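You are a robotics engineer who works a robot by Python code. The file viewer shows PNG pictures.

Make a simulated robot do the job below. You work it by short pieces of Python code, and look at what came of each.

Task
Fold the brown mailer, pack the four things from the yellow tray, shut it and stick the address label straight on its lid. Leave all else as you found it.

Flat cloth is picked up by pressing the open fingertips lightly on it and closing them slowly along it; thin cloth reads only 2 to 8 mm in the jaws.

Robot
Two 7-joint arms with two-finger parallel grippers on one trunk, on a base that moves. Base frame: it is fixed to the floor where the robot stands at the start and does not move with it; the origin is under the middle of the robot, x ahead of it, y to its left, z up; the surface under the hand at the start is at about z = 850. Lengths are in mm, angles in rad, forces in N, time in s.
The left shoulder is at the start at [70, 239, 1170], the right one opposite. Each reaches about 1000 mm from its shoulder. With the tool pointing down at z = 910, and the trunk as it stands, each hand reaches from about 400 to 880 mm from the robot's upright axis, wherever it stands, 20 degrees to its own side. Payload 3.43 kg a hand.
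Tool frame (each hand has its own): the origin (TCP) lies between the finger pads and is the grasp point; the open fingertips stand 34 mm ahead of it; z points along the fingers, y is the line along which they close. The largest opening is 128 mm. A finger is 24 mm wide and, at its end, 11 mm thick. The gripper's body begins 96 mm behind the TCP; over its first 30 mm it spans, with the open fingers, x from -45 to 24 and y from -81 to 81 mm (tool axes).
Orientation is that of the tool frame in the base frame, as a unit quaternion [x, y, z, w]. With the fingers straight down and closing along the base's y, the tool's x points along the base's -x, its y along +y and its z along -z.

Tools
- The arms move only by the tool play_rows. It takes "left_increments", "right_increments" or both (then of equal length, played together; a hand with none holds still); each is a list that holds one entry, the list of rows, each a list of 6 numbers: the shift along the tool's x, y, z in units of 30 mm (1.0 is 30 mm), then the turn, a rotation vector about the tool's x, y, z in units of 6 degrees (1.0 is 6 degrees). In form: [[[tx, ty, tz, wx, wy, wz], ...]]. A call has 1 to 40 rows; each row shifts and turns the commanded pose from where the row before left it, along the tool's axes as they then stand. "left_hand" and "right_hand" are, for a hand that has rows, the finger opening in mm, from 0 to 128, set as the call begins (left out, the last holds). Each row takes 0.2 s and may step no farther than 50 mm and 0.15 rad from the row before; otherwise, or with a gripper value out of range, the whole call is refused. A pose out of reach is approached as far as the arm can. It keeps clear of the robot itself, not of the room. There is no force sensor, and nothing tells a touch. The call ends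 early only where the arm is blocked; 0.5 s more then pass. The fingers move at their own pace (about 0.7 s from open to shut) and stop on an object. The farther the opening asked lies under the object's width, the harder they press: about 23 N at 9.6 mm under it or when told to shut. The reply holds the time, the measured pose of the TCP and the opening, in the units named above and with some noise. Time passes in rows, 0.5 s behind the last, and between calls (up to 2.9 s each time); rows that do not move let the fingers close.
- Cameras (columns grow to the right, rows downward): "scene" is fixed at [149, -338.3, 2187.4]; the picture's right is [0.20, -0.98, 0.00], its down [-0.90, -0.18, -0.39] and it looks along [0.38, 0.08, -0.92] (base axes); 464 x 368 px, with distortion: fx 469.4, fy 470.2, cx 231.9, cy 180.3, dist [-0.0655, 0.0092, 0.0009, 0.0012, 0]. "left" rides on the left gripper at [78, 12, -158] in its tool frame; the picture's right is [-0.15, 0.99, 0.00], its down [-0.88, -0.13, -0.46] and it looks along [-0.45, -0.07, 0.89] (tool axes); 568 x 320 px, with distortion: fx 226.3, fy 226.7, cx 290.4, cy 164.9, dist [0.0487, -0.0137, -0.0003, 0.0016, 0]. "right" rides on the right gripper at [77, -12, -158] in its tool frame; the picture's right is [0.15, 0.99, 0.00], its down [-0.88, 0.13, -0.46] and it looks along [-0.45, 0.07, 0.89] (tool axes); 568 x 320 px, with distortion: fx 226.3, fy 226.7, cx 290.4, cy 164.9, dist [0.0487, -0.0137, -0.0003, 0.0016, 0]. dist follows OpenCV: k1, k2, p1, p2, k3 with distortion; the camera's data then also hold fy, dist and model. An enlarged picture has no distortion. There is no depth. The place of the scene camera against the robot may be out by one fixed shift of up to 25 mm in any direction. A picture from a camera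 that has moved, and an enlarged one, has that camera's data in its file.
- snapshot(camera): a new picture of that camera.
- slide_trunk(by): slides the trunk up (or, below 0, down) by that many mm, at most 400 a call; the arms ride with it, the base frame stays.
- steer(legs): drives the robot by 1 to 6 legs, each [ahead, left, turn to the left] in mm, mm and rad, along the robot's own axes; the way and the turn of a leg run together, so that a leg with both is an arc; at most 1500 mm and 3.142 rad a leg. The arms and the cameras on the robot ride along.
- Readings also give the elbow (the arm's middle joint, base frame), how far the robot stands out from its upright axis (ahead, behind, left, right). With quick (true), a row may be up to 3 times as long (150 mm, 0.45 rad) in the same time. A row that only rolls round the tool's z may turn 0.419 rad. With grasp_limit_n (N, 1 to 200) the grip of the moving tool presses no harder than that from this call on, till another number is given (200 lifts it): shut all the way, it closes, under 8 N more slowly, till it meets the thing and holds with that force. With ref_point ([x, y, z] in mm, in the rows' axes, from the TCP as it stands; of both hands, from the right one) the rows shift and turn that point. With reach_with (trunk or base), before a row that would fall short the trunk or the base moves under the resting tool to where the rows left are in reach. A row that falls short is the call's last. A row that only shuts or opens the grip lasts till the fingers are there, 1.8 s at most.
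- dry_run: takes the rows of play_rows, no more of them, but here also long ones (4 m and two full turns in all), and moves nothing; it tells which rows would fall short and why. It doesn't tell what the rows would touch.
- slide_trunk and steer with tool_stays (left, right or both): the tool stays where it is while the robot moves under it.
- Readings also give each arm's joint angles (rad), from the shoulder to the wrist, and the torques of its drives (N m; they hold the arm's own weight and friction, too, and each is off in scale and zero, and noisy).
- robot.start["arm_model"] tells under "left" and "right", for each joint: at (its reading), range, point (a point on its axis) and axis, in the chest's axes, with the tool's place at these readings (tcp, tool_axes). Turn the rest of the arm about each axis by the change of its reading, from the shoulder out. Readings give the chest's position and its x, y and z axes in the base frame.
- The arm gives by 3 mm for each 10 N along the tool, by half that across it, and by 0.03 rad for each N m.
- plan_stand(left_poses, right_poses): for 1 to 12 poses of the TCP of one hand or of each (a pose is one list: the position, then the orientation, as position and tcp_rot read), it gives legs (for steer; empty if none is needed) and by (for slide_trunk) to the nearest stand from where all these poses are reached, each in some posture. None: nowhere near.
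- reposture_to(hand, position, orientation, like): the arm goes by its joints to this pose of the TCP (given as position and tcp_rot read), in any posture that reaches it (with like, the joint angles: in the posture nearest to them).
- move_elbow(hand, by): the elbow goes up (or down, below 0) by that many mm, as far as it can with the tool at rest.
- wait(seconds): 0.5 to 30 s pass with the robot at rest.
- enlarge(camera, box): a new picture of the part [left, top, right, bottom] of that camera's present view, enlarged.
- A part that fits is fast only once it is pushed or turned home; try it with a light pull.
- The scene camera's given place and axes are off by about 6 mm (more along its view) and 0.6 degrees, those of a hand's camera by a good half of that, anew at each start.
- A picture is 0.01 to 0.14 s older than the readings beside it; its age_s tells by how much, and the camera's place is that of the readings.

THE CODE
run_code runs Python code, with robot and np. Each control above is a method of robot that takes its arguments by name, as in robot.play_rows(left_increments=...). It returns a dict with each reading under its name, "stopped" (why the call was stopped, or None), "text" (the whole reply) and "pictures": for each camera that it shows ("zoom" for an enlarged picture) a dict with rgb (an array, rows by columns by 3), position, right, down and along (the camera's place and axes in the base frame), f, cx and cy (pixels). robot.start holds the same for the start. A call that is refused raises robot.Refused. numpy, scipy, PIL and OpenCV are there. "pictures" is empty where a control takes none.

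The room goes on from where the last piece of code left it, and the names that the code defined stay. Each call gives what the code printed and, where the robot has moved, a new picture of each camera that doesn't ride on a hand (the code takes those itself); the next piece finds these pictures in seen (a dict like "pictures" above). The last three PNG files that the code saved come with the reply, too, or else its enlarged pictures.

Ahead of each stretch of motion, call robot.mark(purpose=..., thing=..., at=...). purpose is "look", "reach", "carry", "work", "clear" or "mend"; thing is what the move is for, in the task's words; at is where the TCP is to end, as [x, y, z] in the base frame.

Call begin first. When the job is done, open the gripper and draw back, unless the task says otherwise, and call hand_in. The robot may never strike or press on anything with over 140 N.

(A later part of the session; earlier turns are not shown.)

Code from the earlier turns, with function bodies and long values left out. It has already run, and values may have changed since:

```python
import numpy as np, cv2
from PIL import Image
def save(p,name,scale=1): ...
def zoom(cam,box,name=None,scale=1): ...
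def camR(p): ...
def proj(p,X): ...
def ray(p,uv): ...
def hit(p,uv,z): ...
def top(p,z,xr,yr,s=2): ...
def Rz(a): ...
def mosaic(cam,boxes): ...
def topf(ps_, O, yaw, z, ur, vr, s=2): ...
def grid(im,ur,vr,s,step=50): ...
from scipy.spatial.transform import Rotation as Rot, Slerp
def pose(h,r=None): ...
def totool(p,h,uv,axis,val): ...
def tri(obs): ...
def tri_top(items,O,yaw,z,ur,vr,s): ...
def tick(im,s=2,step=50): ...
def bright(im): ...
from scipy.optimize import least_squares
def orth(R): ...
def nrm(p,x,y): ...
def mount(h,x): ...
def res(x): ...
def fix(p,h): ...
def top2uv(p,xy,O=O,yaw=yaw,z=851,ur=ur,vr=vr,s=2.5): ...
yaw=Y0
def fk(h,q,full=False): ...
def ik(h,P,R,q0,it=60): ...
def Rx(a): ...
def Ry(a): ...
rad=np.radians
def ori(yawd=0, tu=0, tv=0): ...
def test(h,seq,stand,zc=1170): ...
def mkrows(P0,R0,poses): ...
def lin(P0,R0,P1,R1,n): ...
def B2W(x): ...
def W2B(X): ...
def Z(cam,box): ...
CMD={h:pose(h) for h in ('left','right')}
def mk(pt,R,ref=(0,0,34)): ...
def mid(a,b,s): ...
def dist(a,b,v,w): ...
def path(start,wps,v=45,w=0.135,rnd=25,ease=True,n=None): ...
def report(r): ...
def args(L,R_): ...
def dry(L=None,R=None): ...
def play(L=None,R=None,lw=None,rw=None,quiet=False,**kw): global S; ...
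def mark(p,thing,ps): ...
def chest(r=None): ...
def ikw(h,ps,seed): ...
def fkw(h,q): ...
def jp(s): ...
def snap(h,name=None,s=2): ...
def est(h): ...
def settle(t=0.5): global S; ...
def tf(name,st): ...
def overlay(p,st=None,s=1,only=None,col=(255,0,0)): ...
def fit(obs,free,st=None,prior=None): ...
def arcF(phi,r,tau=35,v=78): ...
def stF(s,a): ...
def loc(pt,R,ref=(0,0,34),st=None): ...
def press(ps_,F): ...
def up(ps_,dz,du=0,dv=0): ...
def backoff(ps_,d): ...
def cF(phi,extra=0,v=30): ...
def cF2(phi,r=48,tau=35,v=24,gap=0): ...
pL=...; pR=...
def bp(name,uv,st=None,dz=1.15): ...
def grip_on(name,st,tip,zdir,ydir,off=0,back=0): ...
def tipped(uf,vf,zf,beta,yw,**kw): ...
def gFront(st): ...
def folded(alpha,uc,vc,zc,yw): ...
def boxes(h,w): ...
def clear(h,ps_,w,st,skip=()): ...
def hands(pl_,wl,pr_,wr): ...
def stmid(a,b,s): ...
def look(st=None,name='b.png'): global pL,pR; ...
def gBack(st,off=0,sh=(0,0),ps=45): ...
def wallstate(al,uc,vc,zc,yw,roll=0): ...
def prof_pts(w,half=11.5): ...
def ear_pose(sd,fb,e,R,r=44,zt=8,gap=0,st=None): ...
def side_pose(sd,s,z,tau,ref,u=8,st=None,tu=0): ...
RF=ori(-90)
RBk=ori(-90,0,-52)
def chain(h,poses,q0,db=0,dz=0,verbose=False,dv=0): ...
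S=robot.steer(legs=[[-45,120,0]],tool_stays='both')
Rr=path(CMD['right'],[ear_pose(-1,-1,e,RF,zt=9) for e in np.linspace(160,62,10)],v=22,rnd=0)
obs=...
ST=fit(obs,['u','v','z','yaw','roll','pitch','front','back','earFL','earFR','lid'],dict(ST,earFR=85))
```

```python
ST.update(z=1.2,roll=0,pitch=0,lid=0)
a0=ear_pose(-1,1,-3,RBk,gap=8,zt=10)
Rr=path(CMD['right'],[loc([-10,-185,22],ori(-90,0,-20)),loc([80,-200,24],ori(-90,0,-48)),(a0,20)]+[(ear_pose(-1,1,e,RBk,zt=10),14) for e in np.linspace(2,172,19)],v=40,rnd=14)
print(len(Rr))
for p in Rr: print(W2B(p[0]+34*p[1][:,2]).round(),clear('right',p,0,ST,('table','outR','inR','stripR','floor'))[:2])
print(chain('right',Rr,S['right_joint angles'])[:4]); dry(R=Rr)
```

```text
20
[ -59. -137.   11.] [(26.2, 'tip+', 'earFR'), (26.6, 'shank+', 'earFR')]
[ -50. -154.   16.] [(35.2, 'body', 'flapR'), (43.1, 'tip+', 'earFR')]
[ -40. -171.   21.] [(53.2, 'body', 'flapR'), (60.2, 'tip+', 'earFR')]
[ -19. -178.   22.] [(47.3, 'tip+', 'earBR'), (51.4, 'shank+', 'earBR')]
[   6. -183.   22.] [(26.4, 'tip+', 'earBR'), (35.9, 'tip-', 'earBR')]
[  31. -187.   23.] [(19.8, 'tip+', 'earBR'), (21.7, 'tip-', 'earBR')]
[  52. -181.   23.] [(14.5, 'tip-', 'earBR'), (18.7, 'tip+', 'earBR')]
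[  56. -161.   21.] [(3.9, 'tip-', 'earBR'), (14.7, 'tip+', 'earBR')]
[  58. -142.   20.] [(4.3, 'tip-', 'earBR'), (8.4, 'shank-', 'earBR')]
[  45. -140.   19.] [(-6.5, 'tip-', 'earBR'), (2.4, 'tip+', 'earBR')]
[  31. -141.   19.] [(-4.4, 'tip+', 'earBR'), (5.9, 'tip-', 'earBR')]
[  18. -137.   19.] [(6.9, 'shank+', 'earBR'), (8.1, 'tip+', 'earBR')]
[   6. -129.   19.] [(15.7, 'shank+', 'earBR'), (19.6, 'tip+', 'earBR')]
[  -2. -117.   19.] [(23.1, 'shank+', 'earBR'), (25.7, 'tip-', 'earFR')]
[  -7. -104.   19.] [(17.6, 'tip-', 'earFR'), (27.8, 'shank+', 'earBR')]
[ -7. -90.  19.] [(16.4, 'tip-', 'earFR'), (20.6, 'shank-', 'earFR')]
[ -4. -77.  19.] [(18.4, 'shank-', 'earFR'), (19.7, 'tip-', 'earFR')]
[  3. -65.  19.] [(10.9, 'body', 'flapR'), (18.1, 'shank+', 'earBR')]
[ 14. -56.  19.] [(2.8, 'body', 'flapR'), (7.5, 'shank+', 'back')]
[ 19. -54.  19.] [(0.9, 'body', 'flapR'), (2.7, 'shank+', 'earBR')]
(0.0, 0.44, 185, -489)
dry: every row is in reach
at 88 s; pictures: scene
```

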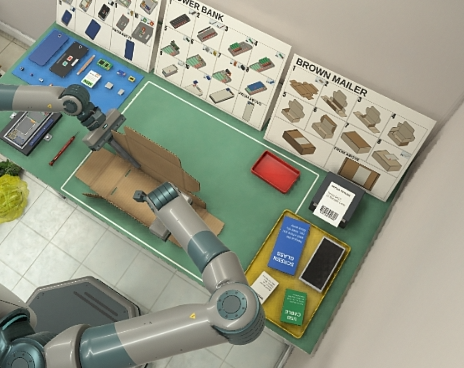

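```python
RBk=ori(-90,0,-57)
a0=ear_pose(-1,1,-3,RBk,gap=8,zt=10)
Rr=path(CMD['right'],[loc([-10,-185,22],ori(-90,0,-22)),loc([80,-202,24],ori(-90,0,-52)),(a0,20)]+[(ear_pose(-1,1,e,RBk,zt=10,r=43),14) for e in np.linspace(2,171,19)],v=40,rnd=14)
print(clear('right',Rr[-1],0,ST,('table','outR','inR','stripR','floor','earBR'))[:2])
mark('work','brown mailer',Rr[-1]); play(R=Rr+[Rr[-1]]*2); look(dict(ST,earBR=168),'a.png')
Rr=path(CMD['right'],[ear_pose(-1,1,e,RBk,zt=10,r=43) for e in np.linspace(160,62,10)],v=22,rnd=0)
mark('clear','brown mailer',Rr[-1]); play(R=Rr); look(dict(ST,earBR=88))
```

```text
[(2.9, 'shank+', 'back'), (7.7, 'shank+', 'flapR')]
left tip [41.4 80.8 35.3] meas-cmd [-0.2  0.   1.9] [-0.024  0.001 -0.004] w 2.7 q [1.326, 0.541, -1.44, 1.634, -1.271, 0.929, -0.644] tq [28.32, 1.2, 7.35, -0.75, -0.57, 0.19, 0.32] elbow [-138.  556.  225.]
right tip [ 16.7 -55.1  20.7] meas-cmd [-1.8 -0.3  0.9] [0.001 0.003 0.003] w 0.0 q [1.414, 1.009, -1.737, 1.676, -0.642, 0.834, -1.436] tq [19.94, 1.85, 15.12, 1.99, 0.66, -0.15, 0.09] elbow [-256. -463.  268.]
t 92.5 stopped None chest z 1165.1
left tip [41.4 80.8 35.2] meas-cmd [-0.2  0.   1.8] [-0.024  0.001 -0.004] w 2.7 q [1.326, 0.543, -1.44, 1.634, -1.271, 0.929, -0.644] tq [27.66, 1.53, 8.04, -0.97, -0.5, 0.05, 0.3] elbow [-137.  554.  226.]
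right tip [   3.1 -124.6   21.2] meas-cmd [-0.6 -0.1  1.4] [0.002 0.006 0.003] w 0.0 q [1.403, 1.117, -1.724, 1.63, -0.597, 0.958, -1.545] tq [18.57, 3.75, 14.15, 0.95, 0.7, 0.14, 0.09] elbow [-294. -489.  275.]
t 94.3 stopped None chest z 1164.9
at 94 s; pictures: scene, a.png, b.png
```

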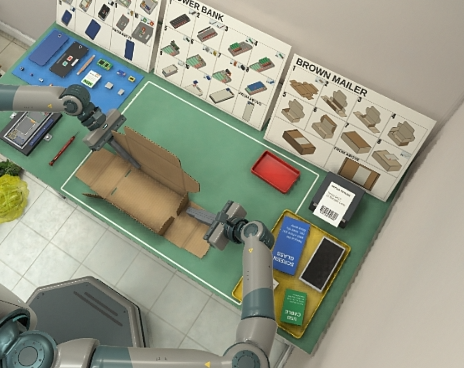

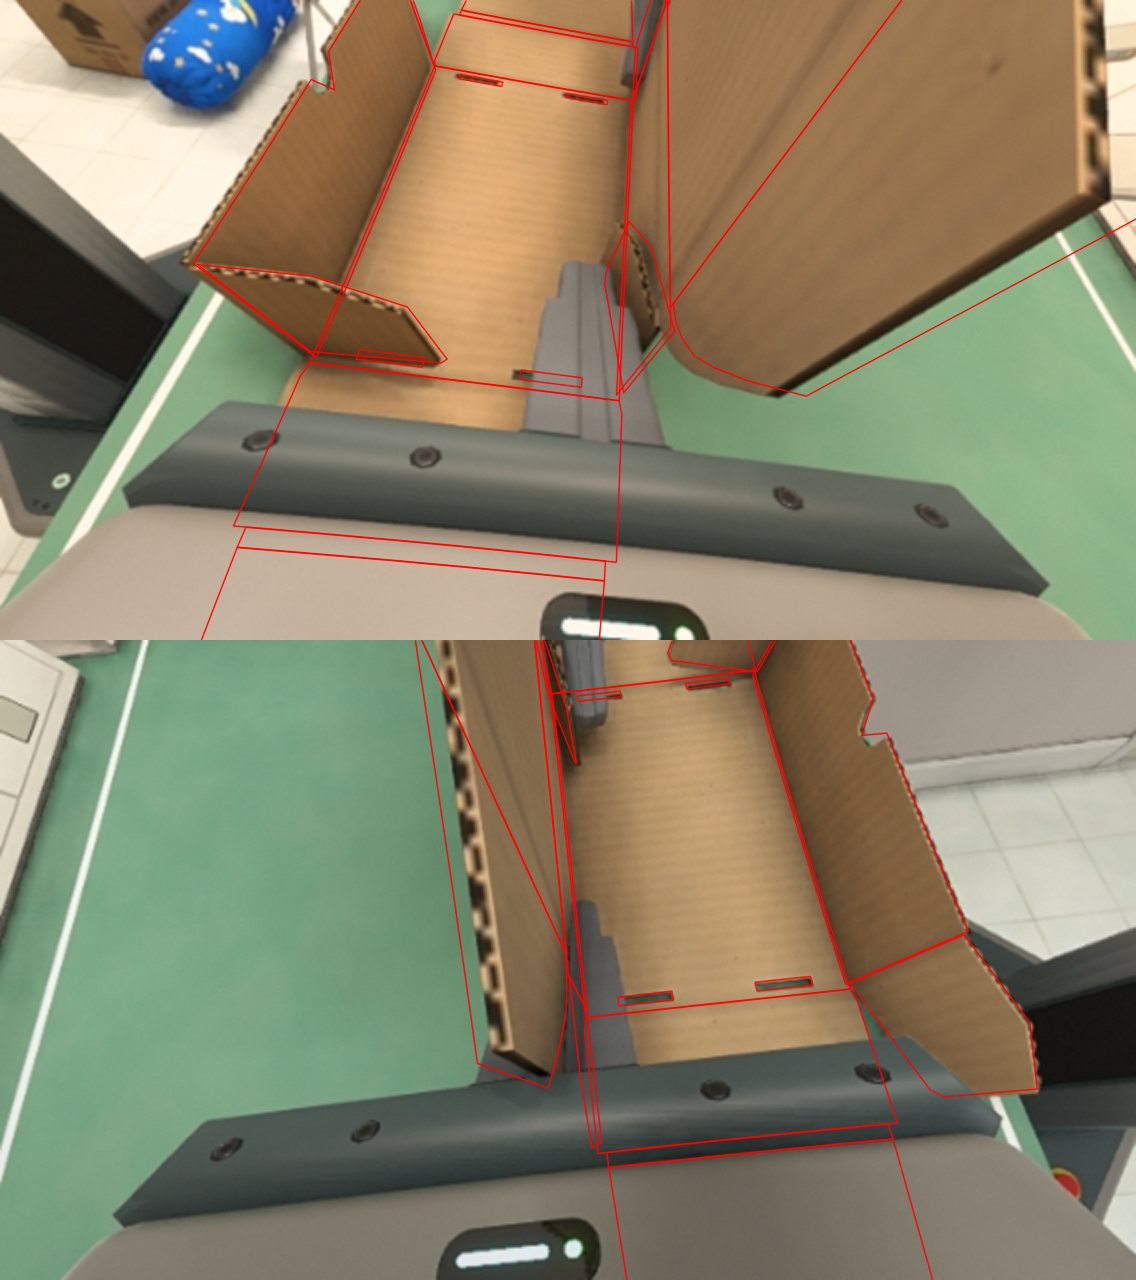

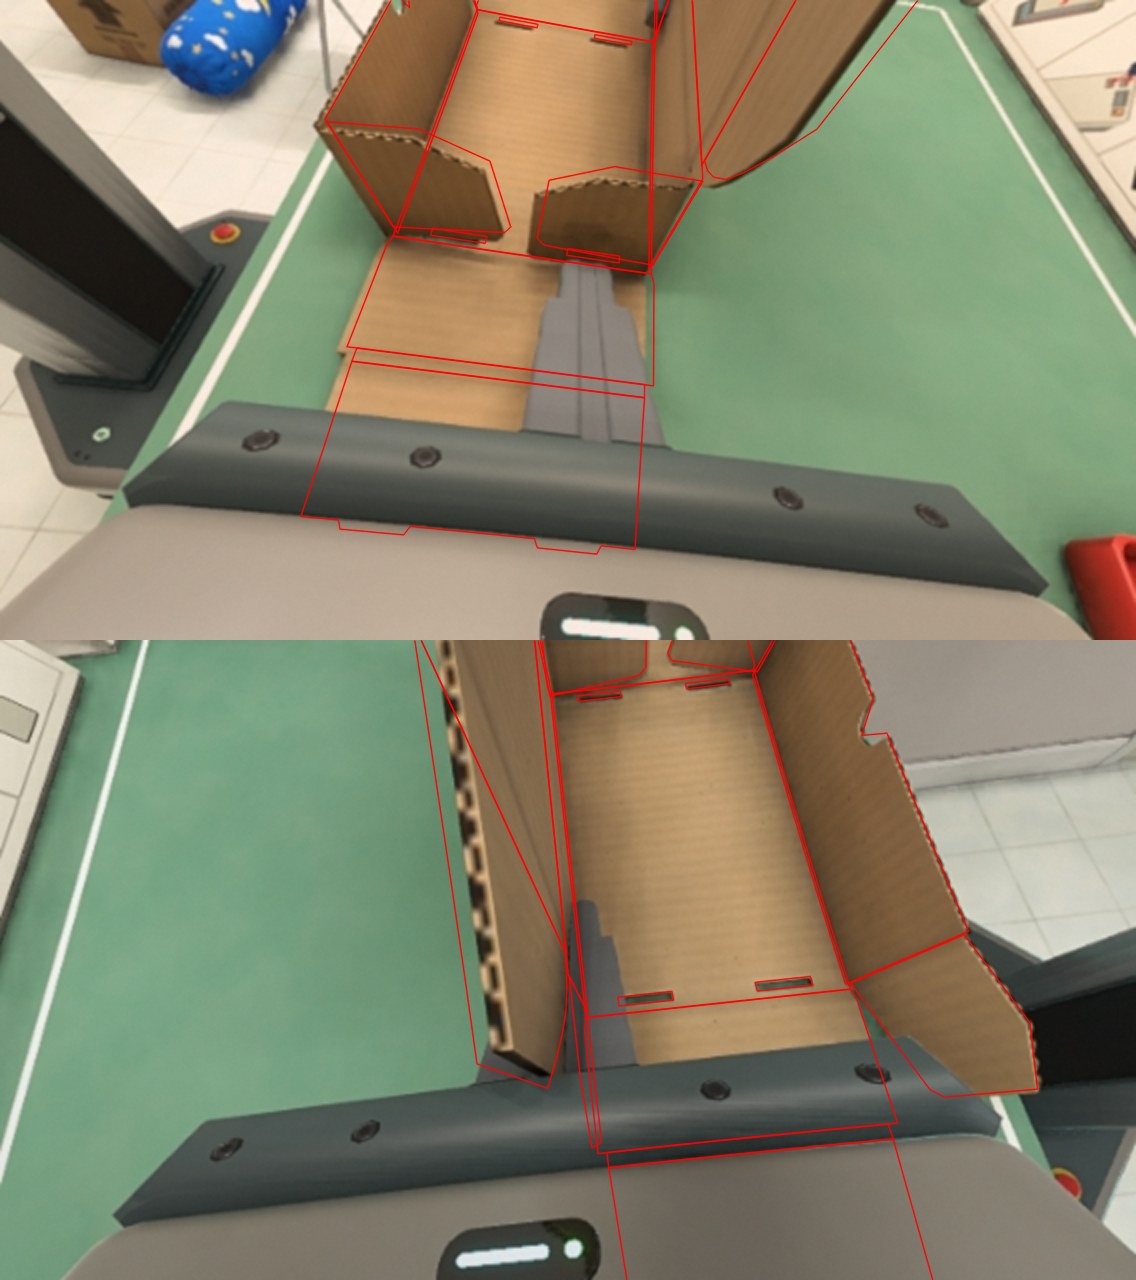

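```python
obs=[(pR,2,'floor',(34.9,101.3),(609,42)),(pR,2,'floor',(-34.9,101.3),(515,25)),(pR,2,'front',(-128.5,-104.7),(321,126)),(pR,2,'earFR',(-110.7,-166.3),(485,167)),(pR,2,'earFR',(-73.3,-166.3),(503,233)),(pR,2,'earBR',(110.7,-166.3),(533,193)),(pR,2,'earBR',(73.3,-166.3),(528,253)),(pR,2,'outR',(-67.4,-170.7),(338,353)),(pR,2,'back',(128.7,-104.7),(694,183))]
SR=fit(obs,['u','v','z','front','back','earBR','earFR'],dict(ST,earBR=85))
ST.update(earBR=SR['earBR']); SR['z']=1.2
def rot_about(ps_,pt,axis,ang,st=None):
    st=st or ST; Rb=Rz(rad(st['yaw'])); c=B2W(Rb@np.array(pt,float)+np.array([st['u'],st['v'],0])); Q=Rot.from_rotvec(Rz(yaw)@Rb@np.array(axis,float)*rad(ang)).as_matrix()
    return c+Q@(ps_[0]-c),Q@ps_[1]
def under(sd,al,r,tau,st,gap=0,u=8):
    a=rad(al); d=np.array([-np.cos(a),np.sin(a)]); n=np.array([np.sin(a),np.cos(a)])   # (s,z); n toward the inner face
    t=rad(tau); zt=np.array([np.sin(t),-np.cos(t)]); e=np.array([np.cos(t),np.sin(t)])
    pr=[(0,34),(6.5,34.3),(9.5,32.5),(11,29)]+[(11,b) for b in np.arange(28,-4,-1.)]+[(17,b) for b in np.arange(-4,-60,-1.)]
    P=np.array([sg*a_*e+(b-34)*zt for a_,b in pr for sg in (1,-1)]); P=P[r+P@d<=130]
    c=np.array([0,1.2])+r*d-n*((P@n).max()+1.3+gap)
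    return side_pose(sd,c[0],c[1],tau,(0,0,34),u,st)
L0=CMD['left']; Lroll=rot_about(L0,(0,107.7,0),(1,0,0),-7.8)
out=side_pose(-1,-152,12,45,(0,0,34),8,SR); inn=side_pose(-1,-113,11,45,(0,0,34),8,SR)
Ra=path(CMD['right'],[mid(up(CMD['right'],12,0,-50),up(out,28),0.55),up(out,10,0,2),out],v=40,w=0.145,rnd=20)
L=[L0]*(len(Ra)-2)+path(L0,[Lroll],w=0.06)
Rr=Ra+[out]*(len(L)-len(Ra))+path(out,[inn],v=18)
sroll=dict(SR,roll=-7,z=1.2+107.7*np.sin(rad(7)),v=SR['v']+0.8,outL=7)
print(len(Ra),len(L),len(Rr),[clear('right',p,0,SR)[0] for p in Ra],clear('right',out,0,sroll)[:2],clear('right',inn,0,sroll)[:3],chain('right',Rr,S['right_joint angles'])[:4]); dry(L=L,R=Rr)
```

```text
{'u': -30.5, 'v': 6.3, 'z': 0.6, 'front': 79.4, 'back': 86.3, 'earBR': 84.5, 'earFR': 87.7} res mm [ 0.   0.1 -1.  -0.1 -0.9 -0.7  0.4  0.5  1.1 -0.1  1.6  0.9  0.5 -0.7
  0.   0.1 -1.3  0.1]
13 15 19 [(8.4, 'tip-', 'outR'), (9.7, 'tip-', 'outR'), (12.0, 'tip-', 'outR'), (13.9, 'tip-', 'inR'), (16.0, 'tip-', 'inR'), (18.4, 'tip-', 'inR'), (19.0, 'tip-', 'inR'), (18.5, 'tip-', 'inR'), (18.1, 'tip-', 'inR'), (17.5, 'tip-', 'table'), (15.5, 'tip-', 'table'), (12.4, 'tip-', 'table'), (4.2, 'tip-', 'table')] [(4.2, 'tip-', 'table'), (12.0, 'tip+', 'table')] [(0.5, 'tip+', 'inR'), (2.9, 'shank+', 'inR'), (3.2, 'tip-', 'table')] (4.6, 0.02, 169, -515)
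dry: every row is in reach
at 94 s; pictures: scene
```

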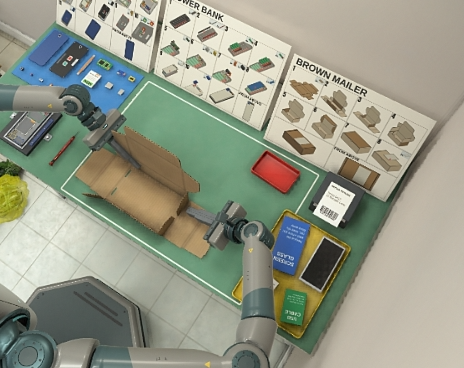

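```python
WS=46; rA=(0,-WS/2,34)
def ph1(sd,st): return [under(sd,a,r,t,st) for a,r,t in ((19,113,45),(27,112,46),(36,107,49),(45,97,53),(53,85,56),(60,75,58))]
def ph3(sd,st,w=WS):
    ref=(0,sd*w/2,34)
    return [side_pose(sd,s,z,t,ref,8,st) for s,z,t in ((-14,49,57),(-0.8,48,55),(-0.5,45,40),(-0.5,41,25),(-0.5,36.5,10),(-0.5,33,0))]
dry(R=[out,inn]+ph1(-1,SR)+ph3(-1,SR))
print(chain('right',path(CMD['right'],[out,inn]+ph1(-1,SR)+ph3(-1,SR),rnd=0,w=0.2),S['right_joint angles'])[:4])
mark('reach','brown mailer',out); play(L=L,R=Ra); look(sroll)
```

```text
dry: every row is in reach
(4.4, 0.02, 168, -513)
left tip [41.4 85.2 41.8] meas-cmd [-0.2 -1.1  4.7] [ 0.014 -0.    -0.002] w 2.7 q [1.262, 0.578, -1.384, 1.635, -1.213, 0.892, -0.737] tq [23.2, 3.62, 6.33, -1.45, -0.6, 0.37, 0.06] elbow [-150.  570.  207.]
right tip [ -25.3 -253.5   12.5] meas-cmd [-0.9 -0.1  0.5] [ 0.002  0.001 -0.002] w 0.0 q [1.133, 1.26, -1.292, 1.578, -0.916, 1.244, -3.011] tq [15.6, 7.12, 14.4, 0.59, 0.62, 0.32, 0.05] elbow [-358. -516.  256.]
t 97.7 stopped None chest z 1167.3
at 98 s; pictures: scene, b.png
```

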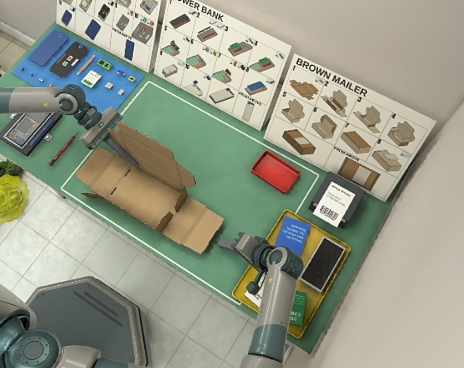

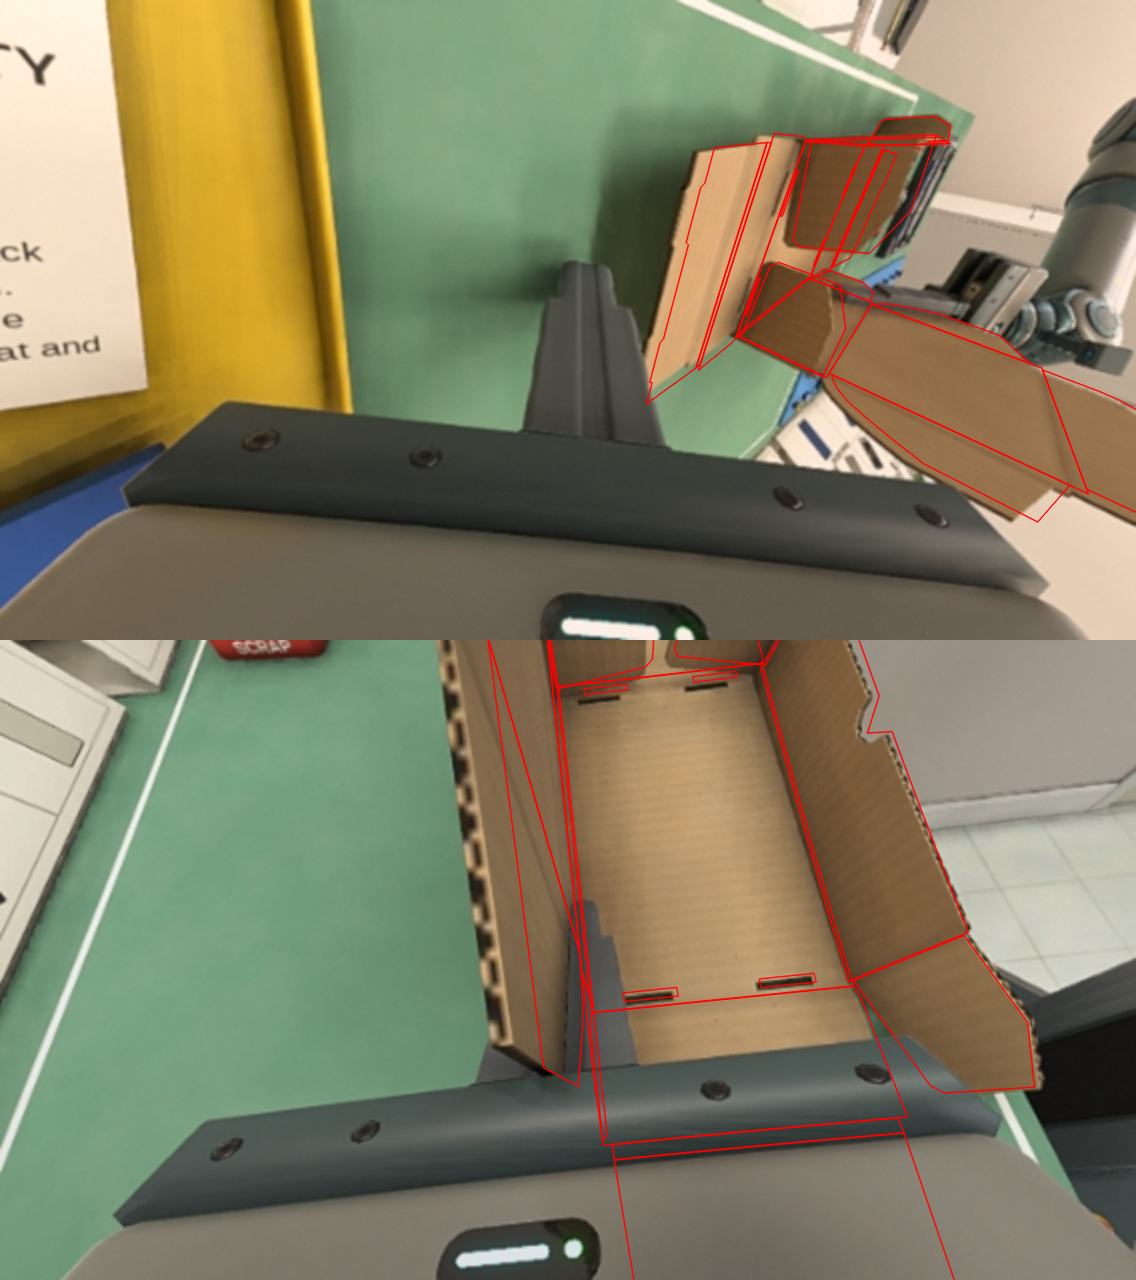

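```python
pz=zoom('right',[300,50,490,210],'a.png',2.5)
obs=[(pR,2,'inR',(-60.3,-237.7),(695,152)),(pR,2,'outR',(-67.4,-170.7),(757,136)),(pR,2,'inR',(60.3,-237.7),(648,399)),(pR,2,'outR',(67.4,-170.7),(695,367)),(pR,2,'floor',(66,-107.7),(735,335)),(pR,2,'earFR',(-110.7,-166.3),(864,251)),(pR,2,'earFR',(-73.3,-166.3),(790,246)),(pR,2,'earBR',(110.7,-166.3),(830,283)),(pR,2,'back',(128.7,-104.7),(820,377)),(pR,2,'flapR',(232,-150.3),(1015,519))]
s_=fit(obs,['u','v','z','roll','outR','back','front'],sroll)
print([bp('inR',(x,-237.7),s_).round(1) for x in (-20,8,40)])
Image.fromarray(overlay(pR,s_,3)).save('b.png')
```

```text
{'u': -28.1, 'v': 13.1, 'z': 15.9, 'roll': -3.3, 'outR': 2.6, 'back': 86.7, 'front': 78.3} res mm [ 3.1 -0.4  4.2  0.5 -4.5 -1.4 -1.4 -1.  -2.8  0.6 -1.6  1.2  2.8  0.6
  0.2  0.7 -1.3 -1.1  0.3  0.1]
[array([ -49.8, -223.4,   36.7]), array([ -21.8, -223.6,   36.7]), array([  10.2, -223.9,   36.7])]
at 98 s; pictures: a.png, b.png
```

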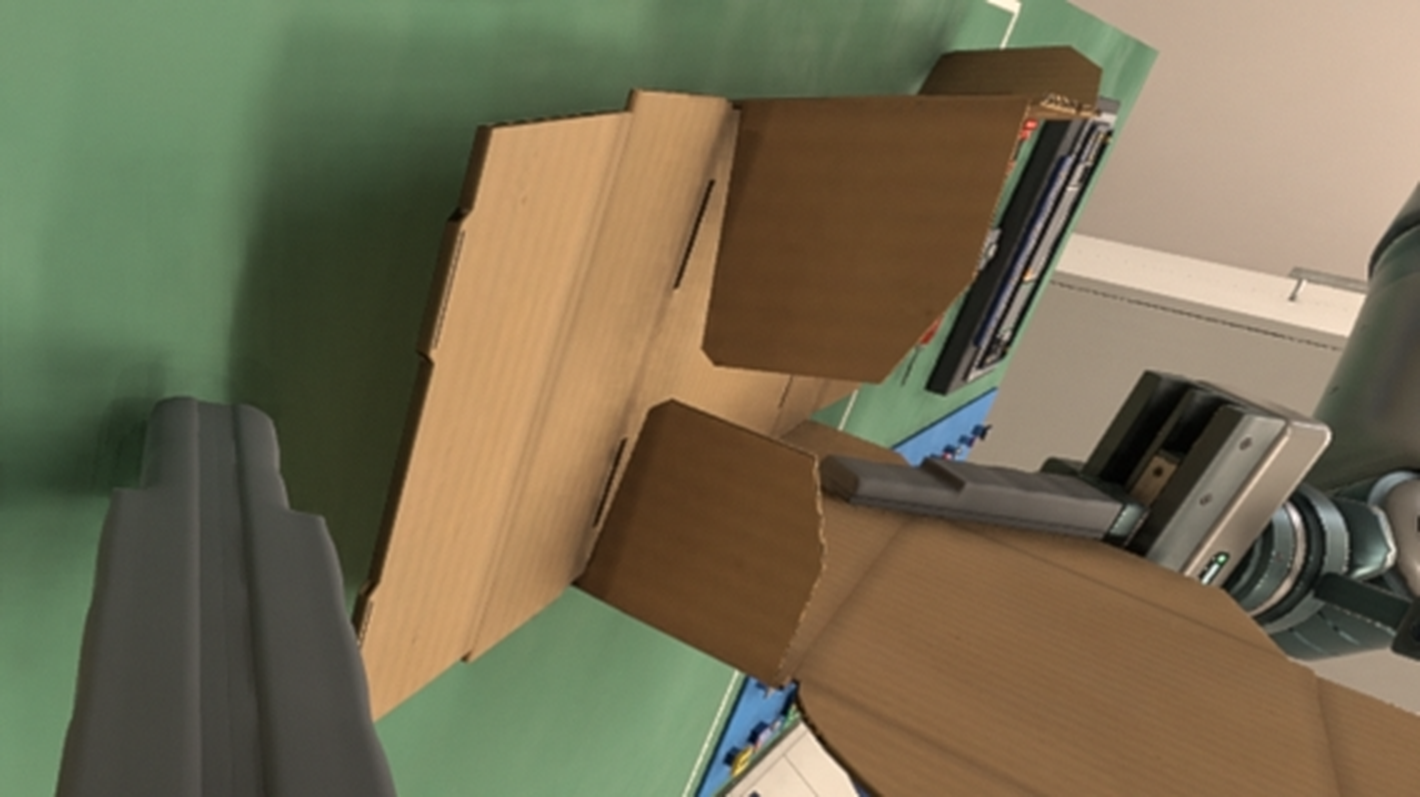

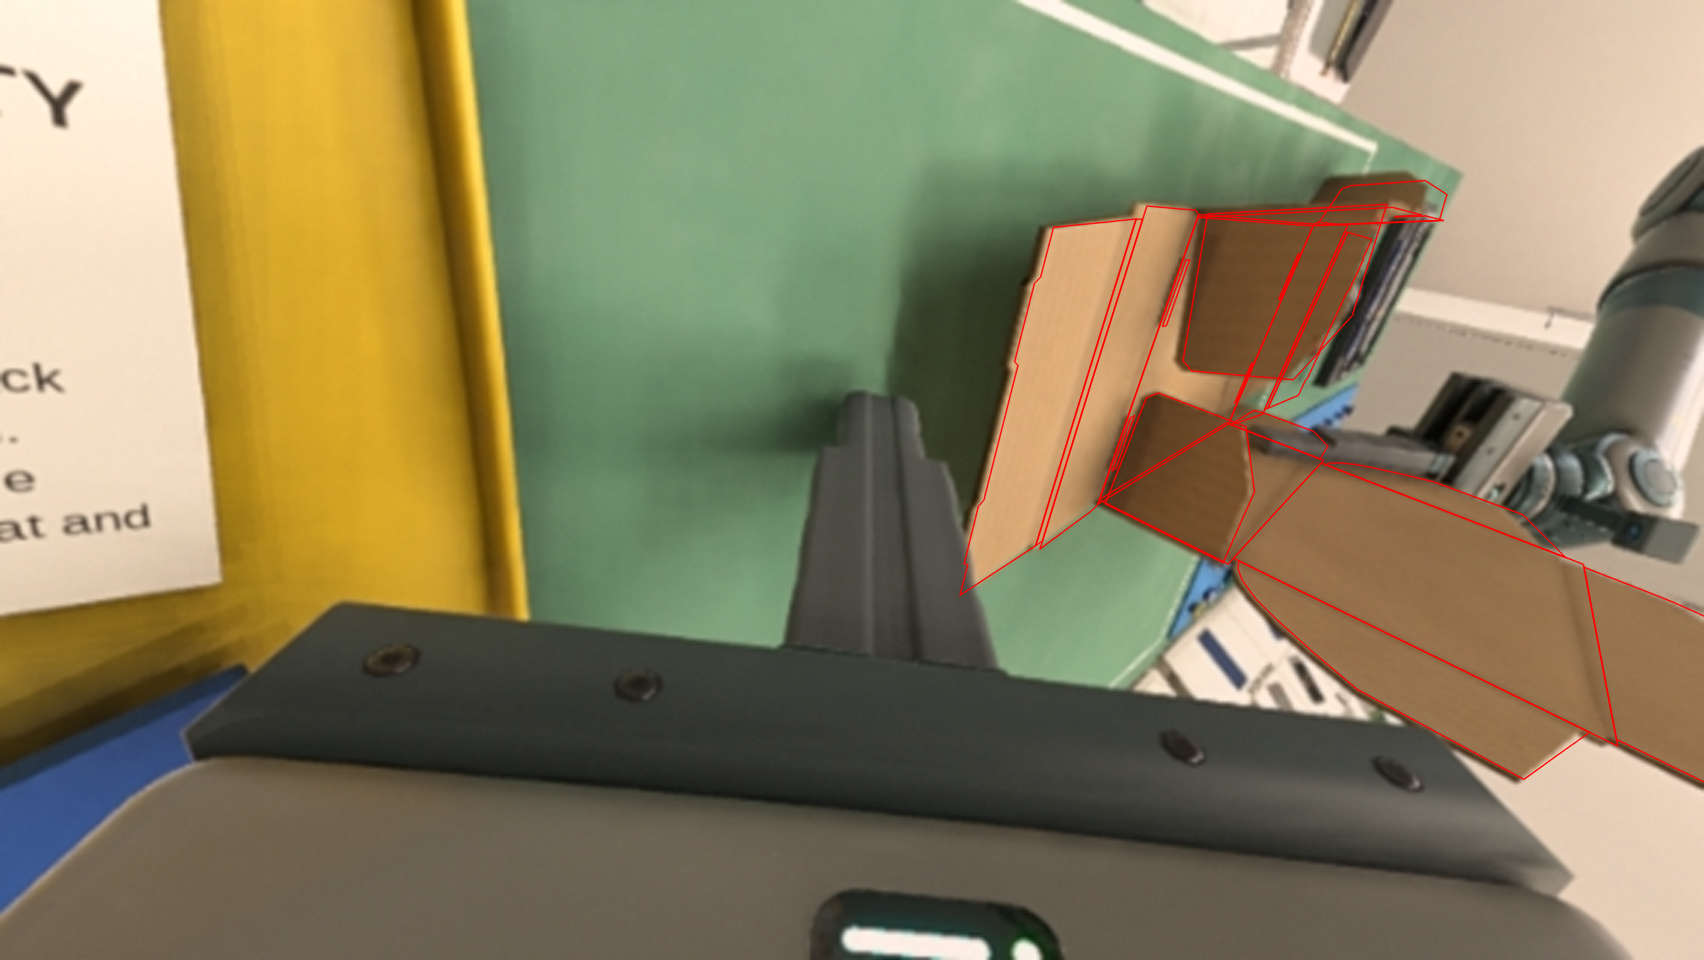

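```python
SR.update(u=-29.5,v=8.0)
Rr=path(CMD['right'],[(side_pose(-1,-116,11,45,(0,0,34),8,SR),20)]+[(p,17) for p in ph1(-1,SR)],rnd=6)
L1=rot_about(L0,(66,0,1.2),(0,-1,0),3.2)
L=[CMD['left']]*3+path(CMD['left'],[L1],w=0.05)
print(len(Rr),len(L))
if dry(L=L,R=Rr):
    mark('work','brown mailer',Rr[-1]); play(L=L,R=Rr); SR.update(outR=60,back=89); look(SR)
```

```text
9 8
dry: every row is in reach
left tip [40.2 82.8 34.9] meas-cmd [0.3 2.2 1.2] [-0.027 -0.002 -0.001] w 2.7 q [1.319, 0.56, -1.445, 1.677, -1.33, 0.887, -0.634] tq [26.19, -0.94, 8.19, 0.2, -0.04, -0.01, 0.15] elbow [-140.  563.  226.]
right tip [ -21.4 -143.1   62.5] meas-cmd [1.3 1.8 0.7] [0.004 0.003 0.001] w 0.0 q [1.073, 1.192, -1.206, 1.709, -0.777, 1.105, -2.93] tq [16.23, 6.81, 14.39, 1.37, 1.12, 0.01, -0.02] elbow [-335. -498.  236.]
t 99.9 stopped None chest z 1166.5
at 100 s; pictures: scene, b.png
```

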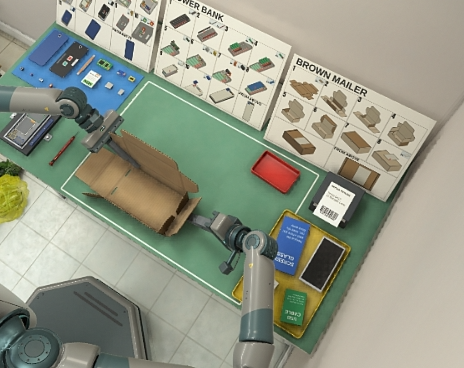

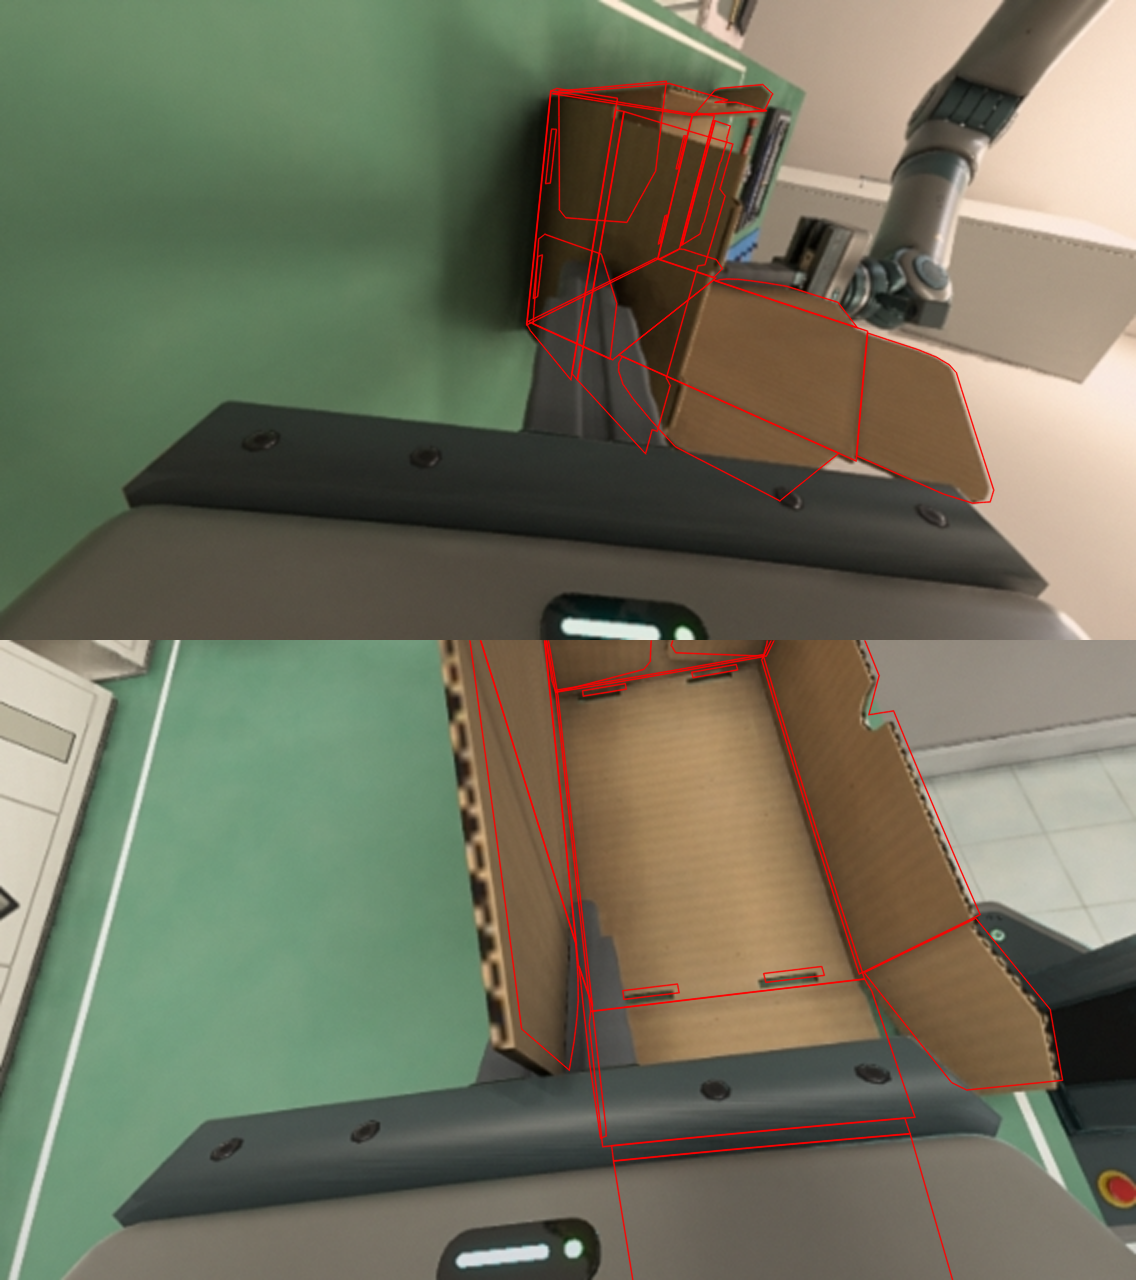

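```python
pz=Z('right',[240,30,400,230]); Image.fromarray(bright(overlay(pz,SR,3,only=()) if False else cv2.resize(pz['rgb'],None,fx=3,fy=3,interpolation=cv2.INTER_CUBIC))).save('a.png')
zoom('scene',[130,150,240,250],'c.png',3);
```

```text
at 100 s; pictures: a.png, c.png
```

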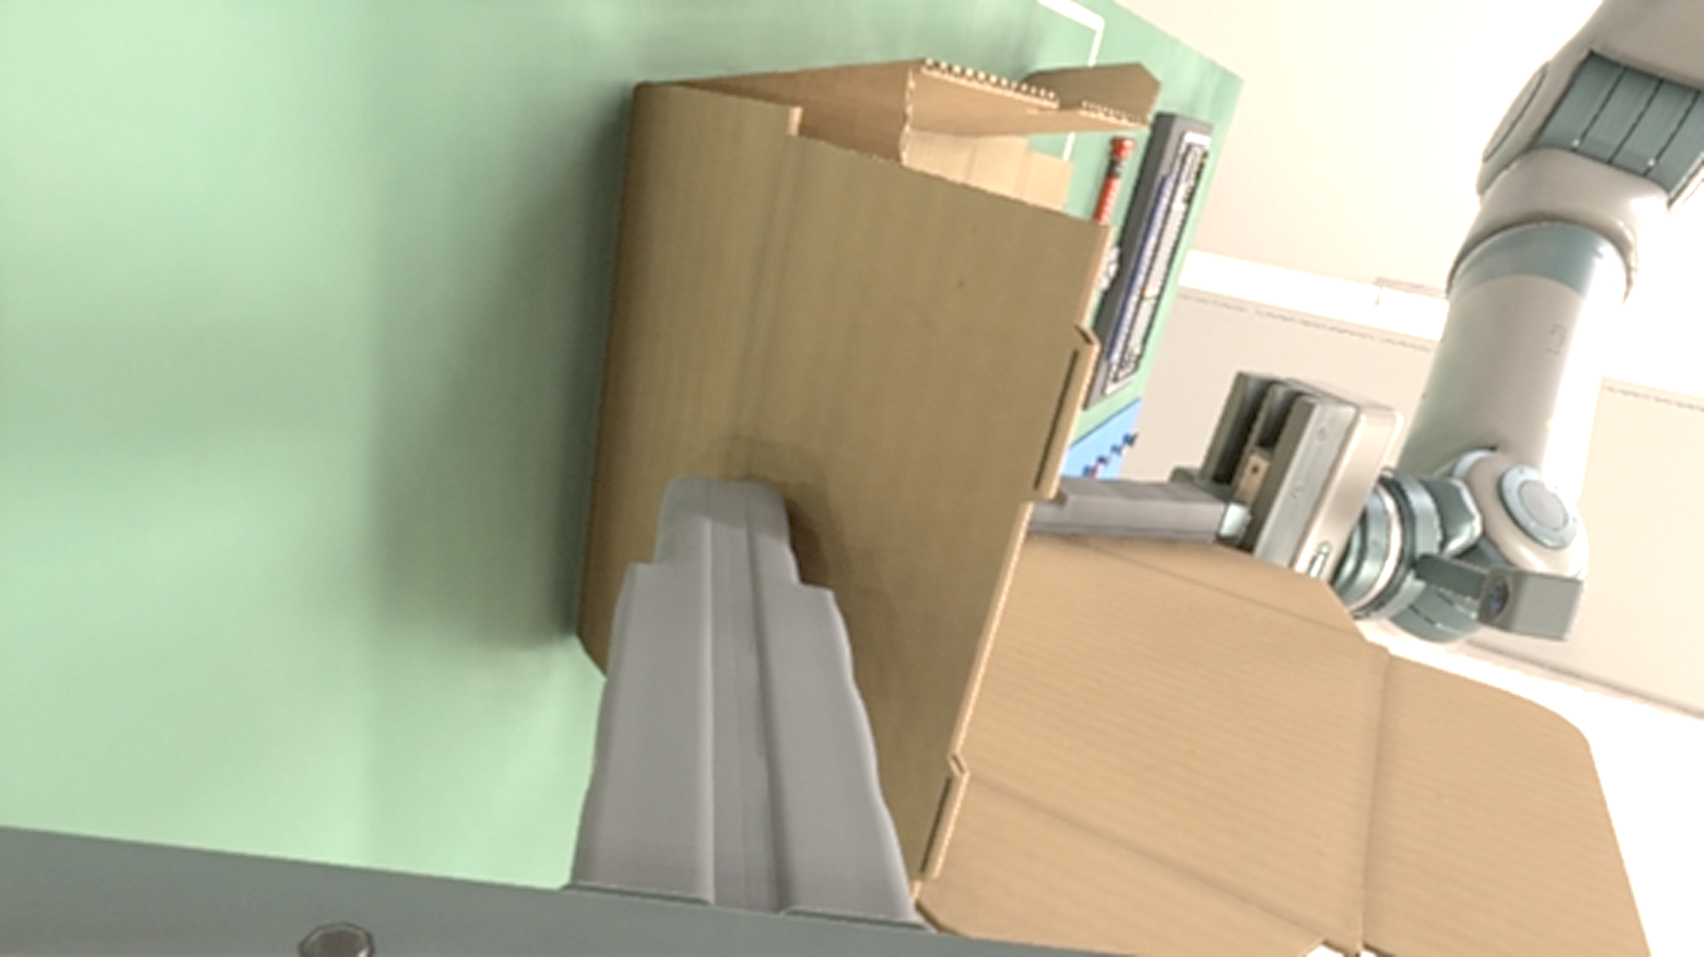

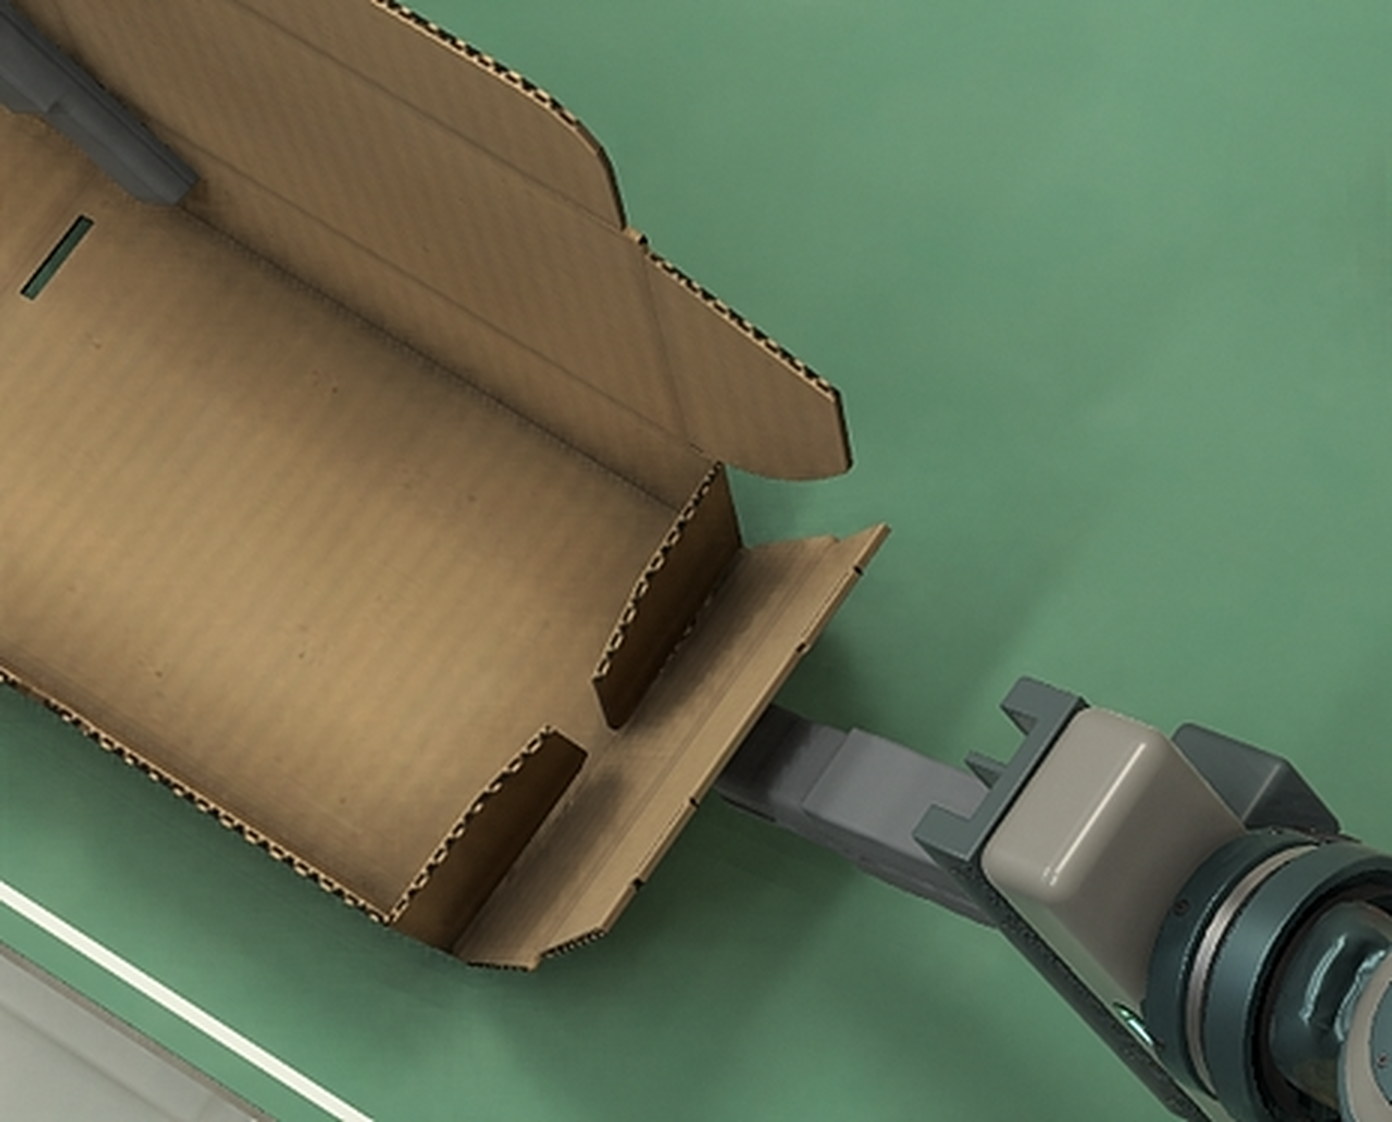

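```python
def fit(obs,free,st=None,prior=None):
    st=dict(st or ST)
    def f(x):
        s_=dict(st,**dict(zip(free,x))); out=[]
        for o in obs:
            p,sc,name,uv,px=o[:5]; X=B2W(bp(name,uv,s_,o[5] if len(o)>5 else 1.2)); d=np.linalg.norm(X-p['position'])
            out+=list((proj(p,X)[0]-((np.array(px)+0.5)/sc-0.5))*d/p['f'])
        out+=[(x[i]-st[k])*(prior or {}).get(k,0.01) for i,k in enumerate(free)]
        return np.array(out)
    so=least_squares(f,[st[k] for k in free]); st.update(zip(free,map(float,so.x)))
    print({k:round(st[k],1) for k in free},'res mm',so.fun[:2*len(obs)].round(1)); return st
obsR=[(pz,3,'floor',(-66,-108.5),(637,88),-1),(pz,3,'floor',(66,-108.5),(580,636),-1),(pz,3,'outR',(-67.4,-170.7),(791,109),-1.2),(pz,3,'inR',(-60.3,-237.7),(1100,228),-1.2),(pz,3,'inR',(-24,-240.6),(1043,495),-1.2),(pz,3,'inR',(24,-240.6),(962,771),-1.2),(pz,3,'front',(-128.5,-104.7),(921,62),-1),(pz,3,'lid',(258,-96.7),(1358,950))]
obsL=[(pL,2,'floor',(-34.9,101.3),(789,981-640)),(pL,2,'floor',(34.9,101.3),(648,996-640)),(pL,2,'floor',(34.9,-101.3),(601,695-640)),(pL,2,'floor',(-34.9,-101.3),(709,678-640)),(pL,2,'front',(-128.5,104.7),(972,921-640))]
s_=fit(obsR,['u','v','yaw','outR','inR','front','back'],dict(SR,stripR=8,inR=8)); s2=fit(obsL,['u','v','yaw','front'],s_)
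print('tool by camera - CMD',(Rz(-yaw)@(pz['tool'][0]-CMD['right'][0])).round(1),(Rz(-yaw)@(pL['tool'][0]-CMD['left'][0])).round(1))
```

```text
{'u': -26.2, 'v': 12.3, 'yaw': -0.4, 'outR': 59.3, 'inR': 0.5, 'front': 79.3, 'back': 89.2} res mm [ 0.1 -0.2 -0.1 -0.5 -0.1 -0.   0.7  0.1  0.   0.5 -0.4  0.6  1.2  0.
  0.7  0.4]
{'u': -26.7, 'v': 11.3, 'yaw': -0.1, 'front': 80.7} res mm [ 0.7 -0.2 -0.6  1.3 -1.2 -0.4  0.7 -2.1  0.1  1. ]
tool by camera - CMD [0.5 2.1 0.1] [0.3 3.  1.6]
at 100 s; pictures: none, as the robot has not moved
```

```python
SR=dict(s_,u=-26.7,v=10.2,yaw=-0.3)
P3=ph3(-1,SR)
Rr=[CMD['right']]+path(CMD['right'],P3[:4],v=13,w=0.11,rnd=4)
mark('work','brown mailer',P3[-1]); play(R=Rr,rw=WS); look(dict(SR,outR=90,stripR=47,inR=47,v=11.5))
zoom('scene',[130,150,240,250],'c.png',3);
```

```text
left tip [39.9 83.2 34.5] meas-cmd [0.1 2.6 0.9] [-0.026 -0.001 -0.005] w 2.7 q [1.316, 0.559, -1.447, 1.674, -1.332, 0.887, -0.639] tq [27.37, -1.8, 7.36, 0.93, -0.13, 0.26, 0.39] elbow [-141.  562.  230.]
right tip [-20.9 -77.7  52.2] meas-cmd [-1.8 -0.5  1.5] [ 0.001  0.003 -0.006] w 47.2 q [1.415, 0.969, -1.414, 1.948, -1.398, 1.267, -2.189] tq [18.2, -0.06, 11.32, 0.69, -0.11, -0.94, 0.03] elbow [-240. -455.  280.]
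t 103.1 stopped None chest z 1170.5
at 103 s; pictures: scene, b.png, c.png
```

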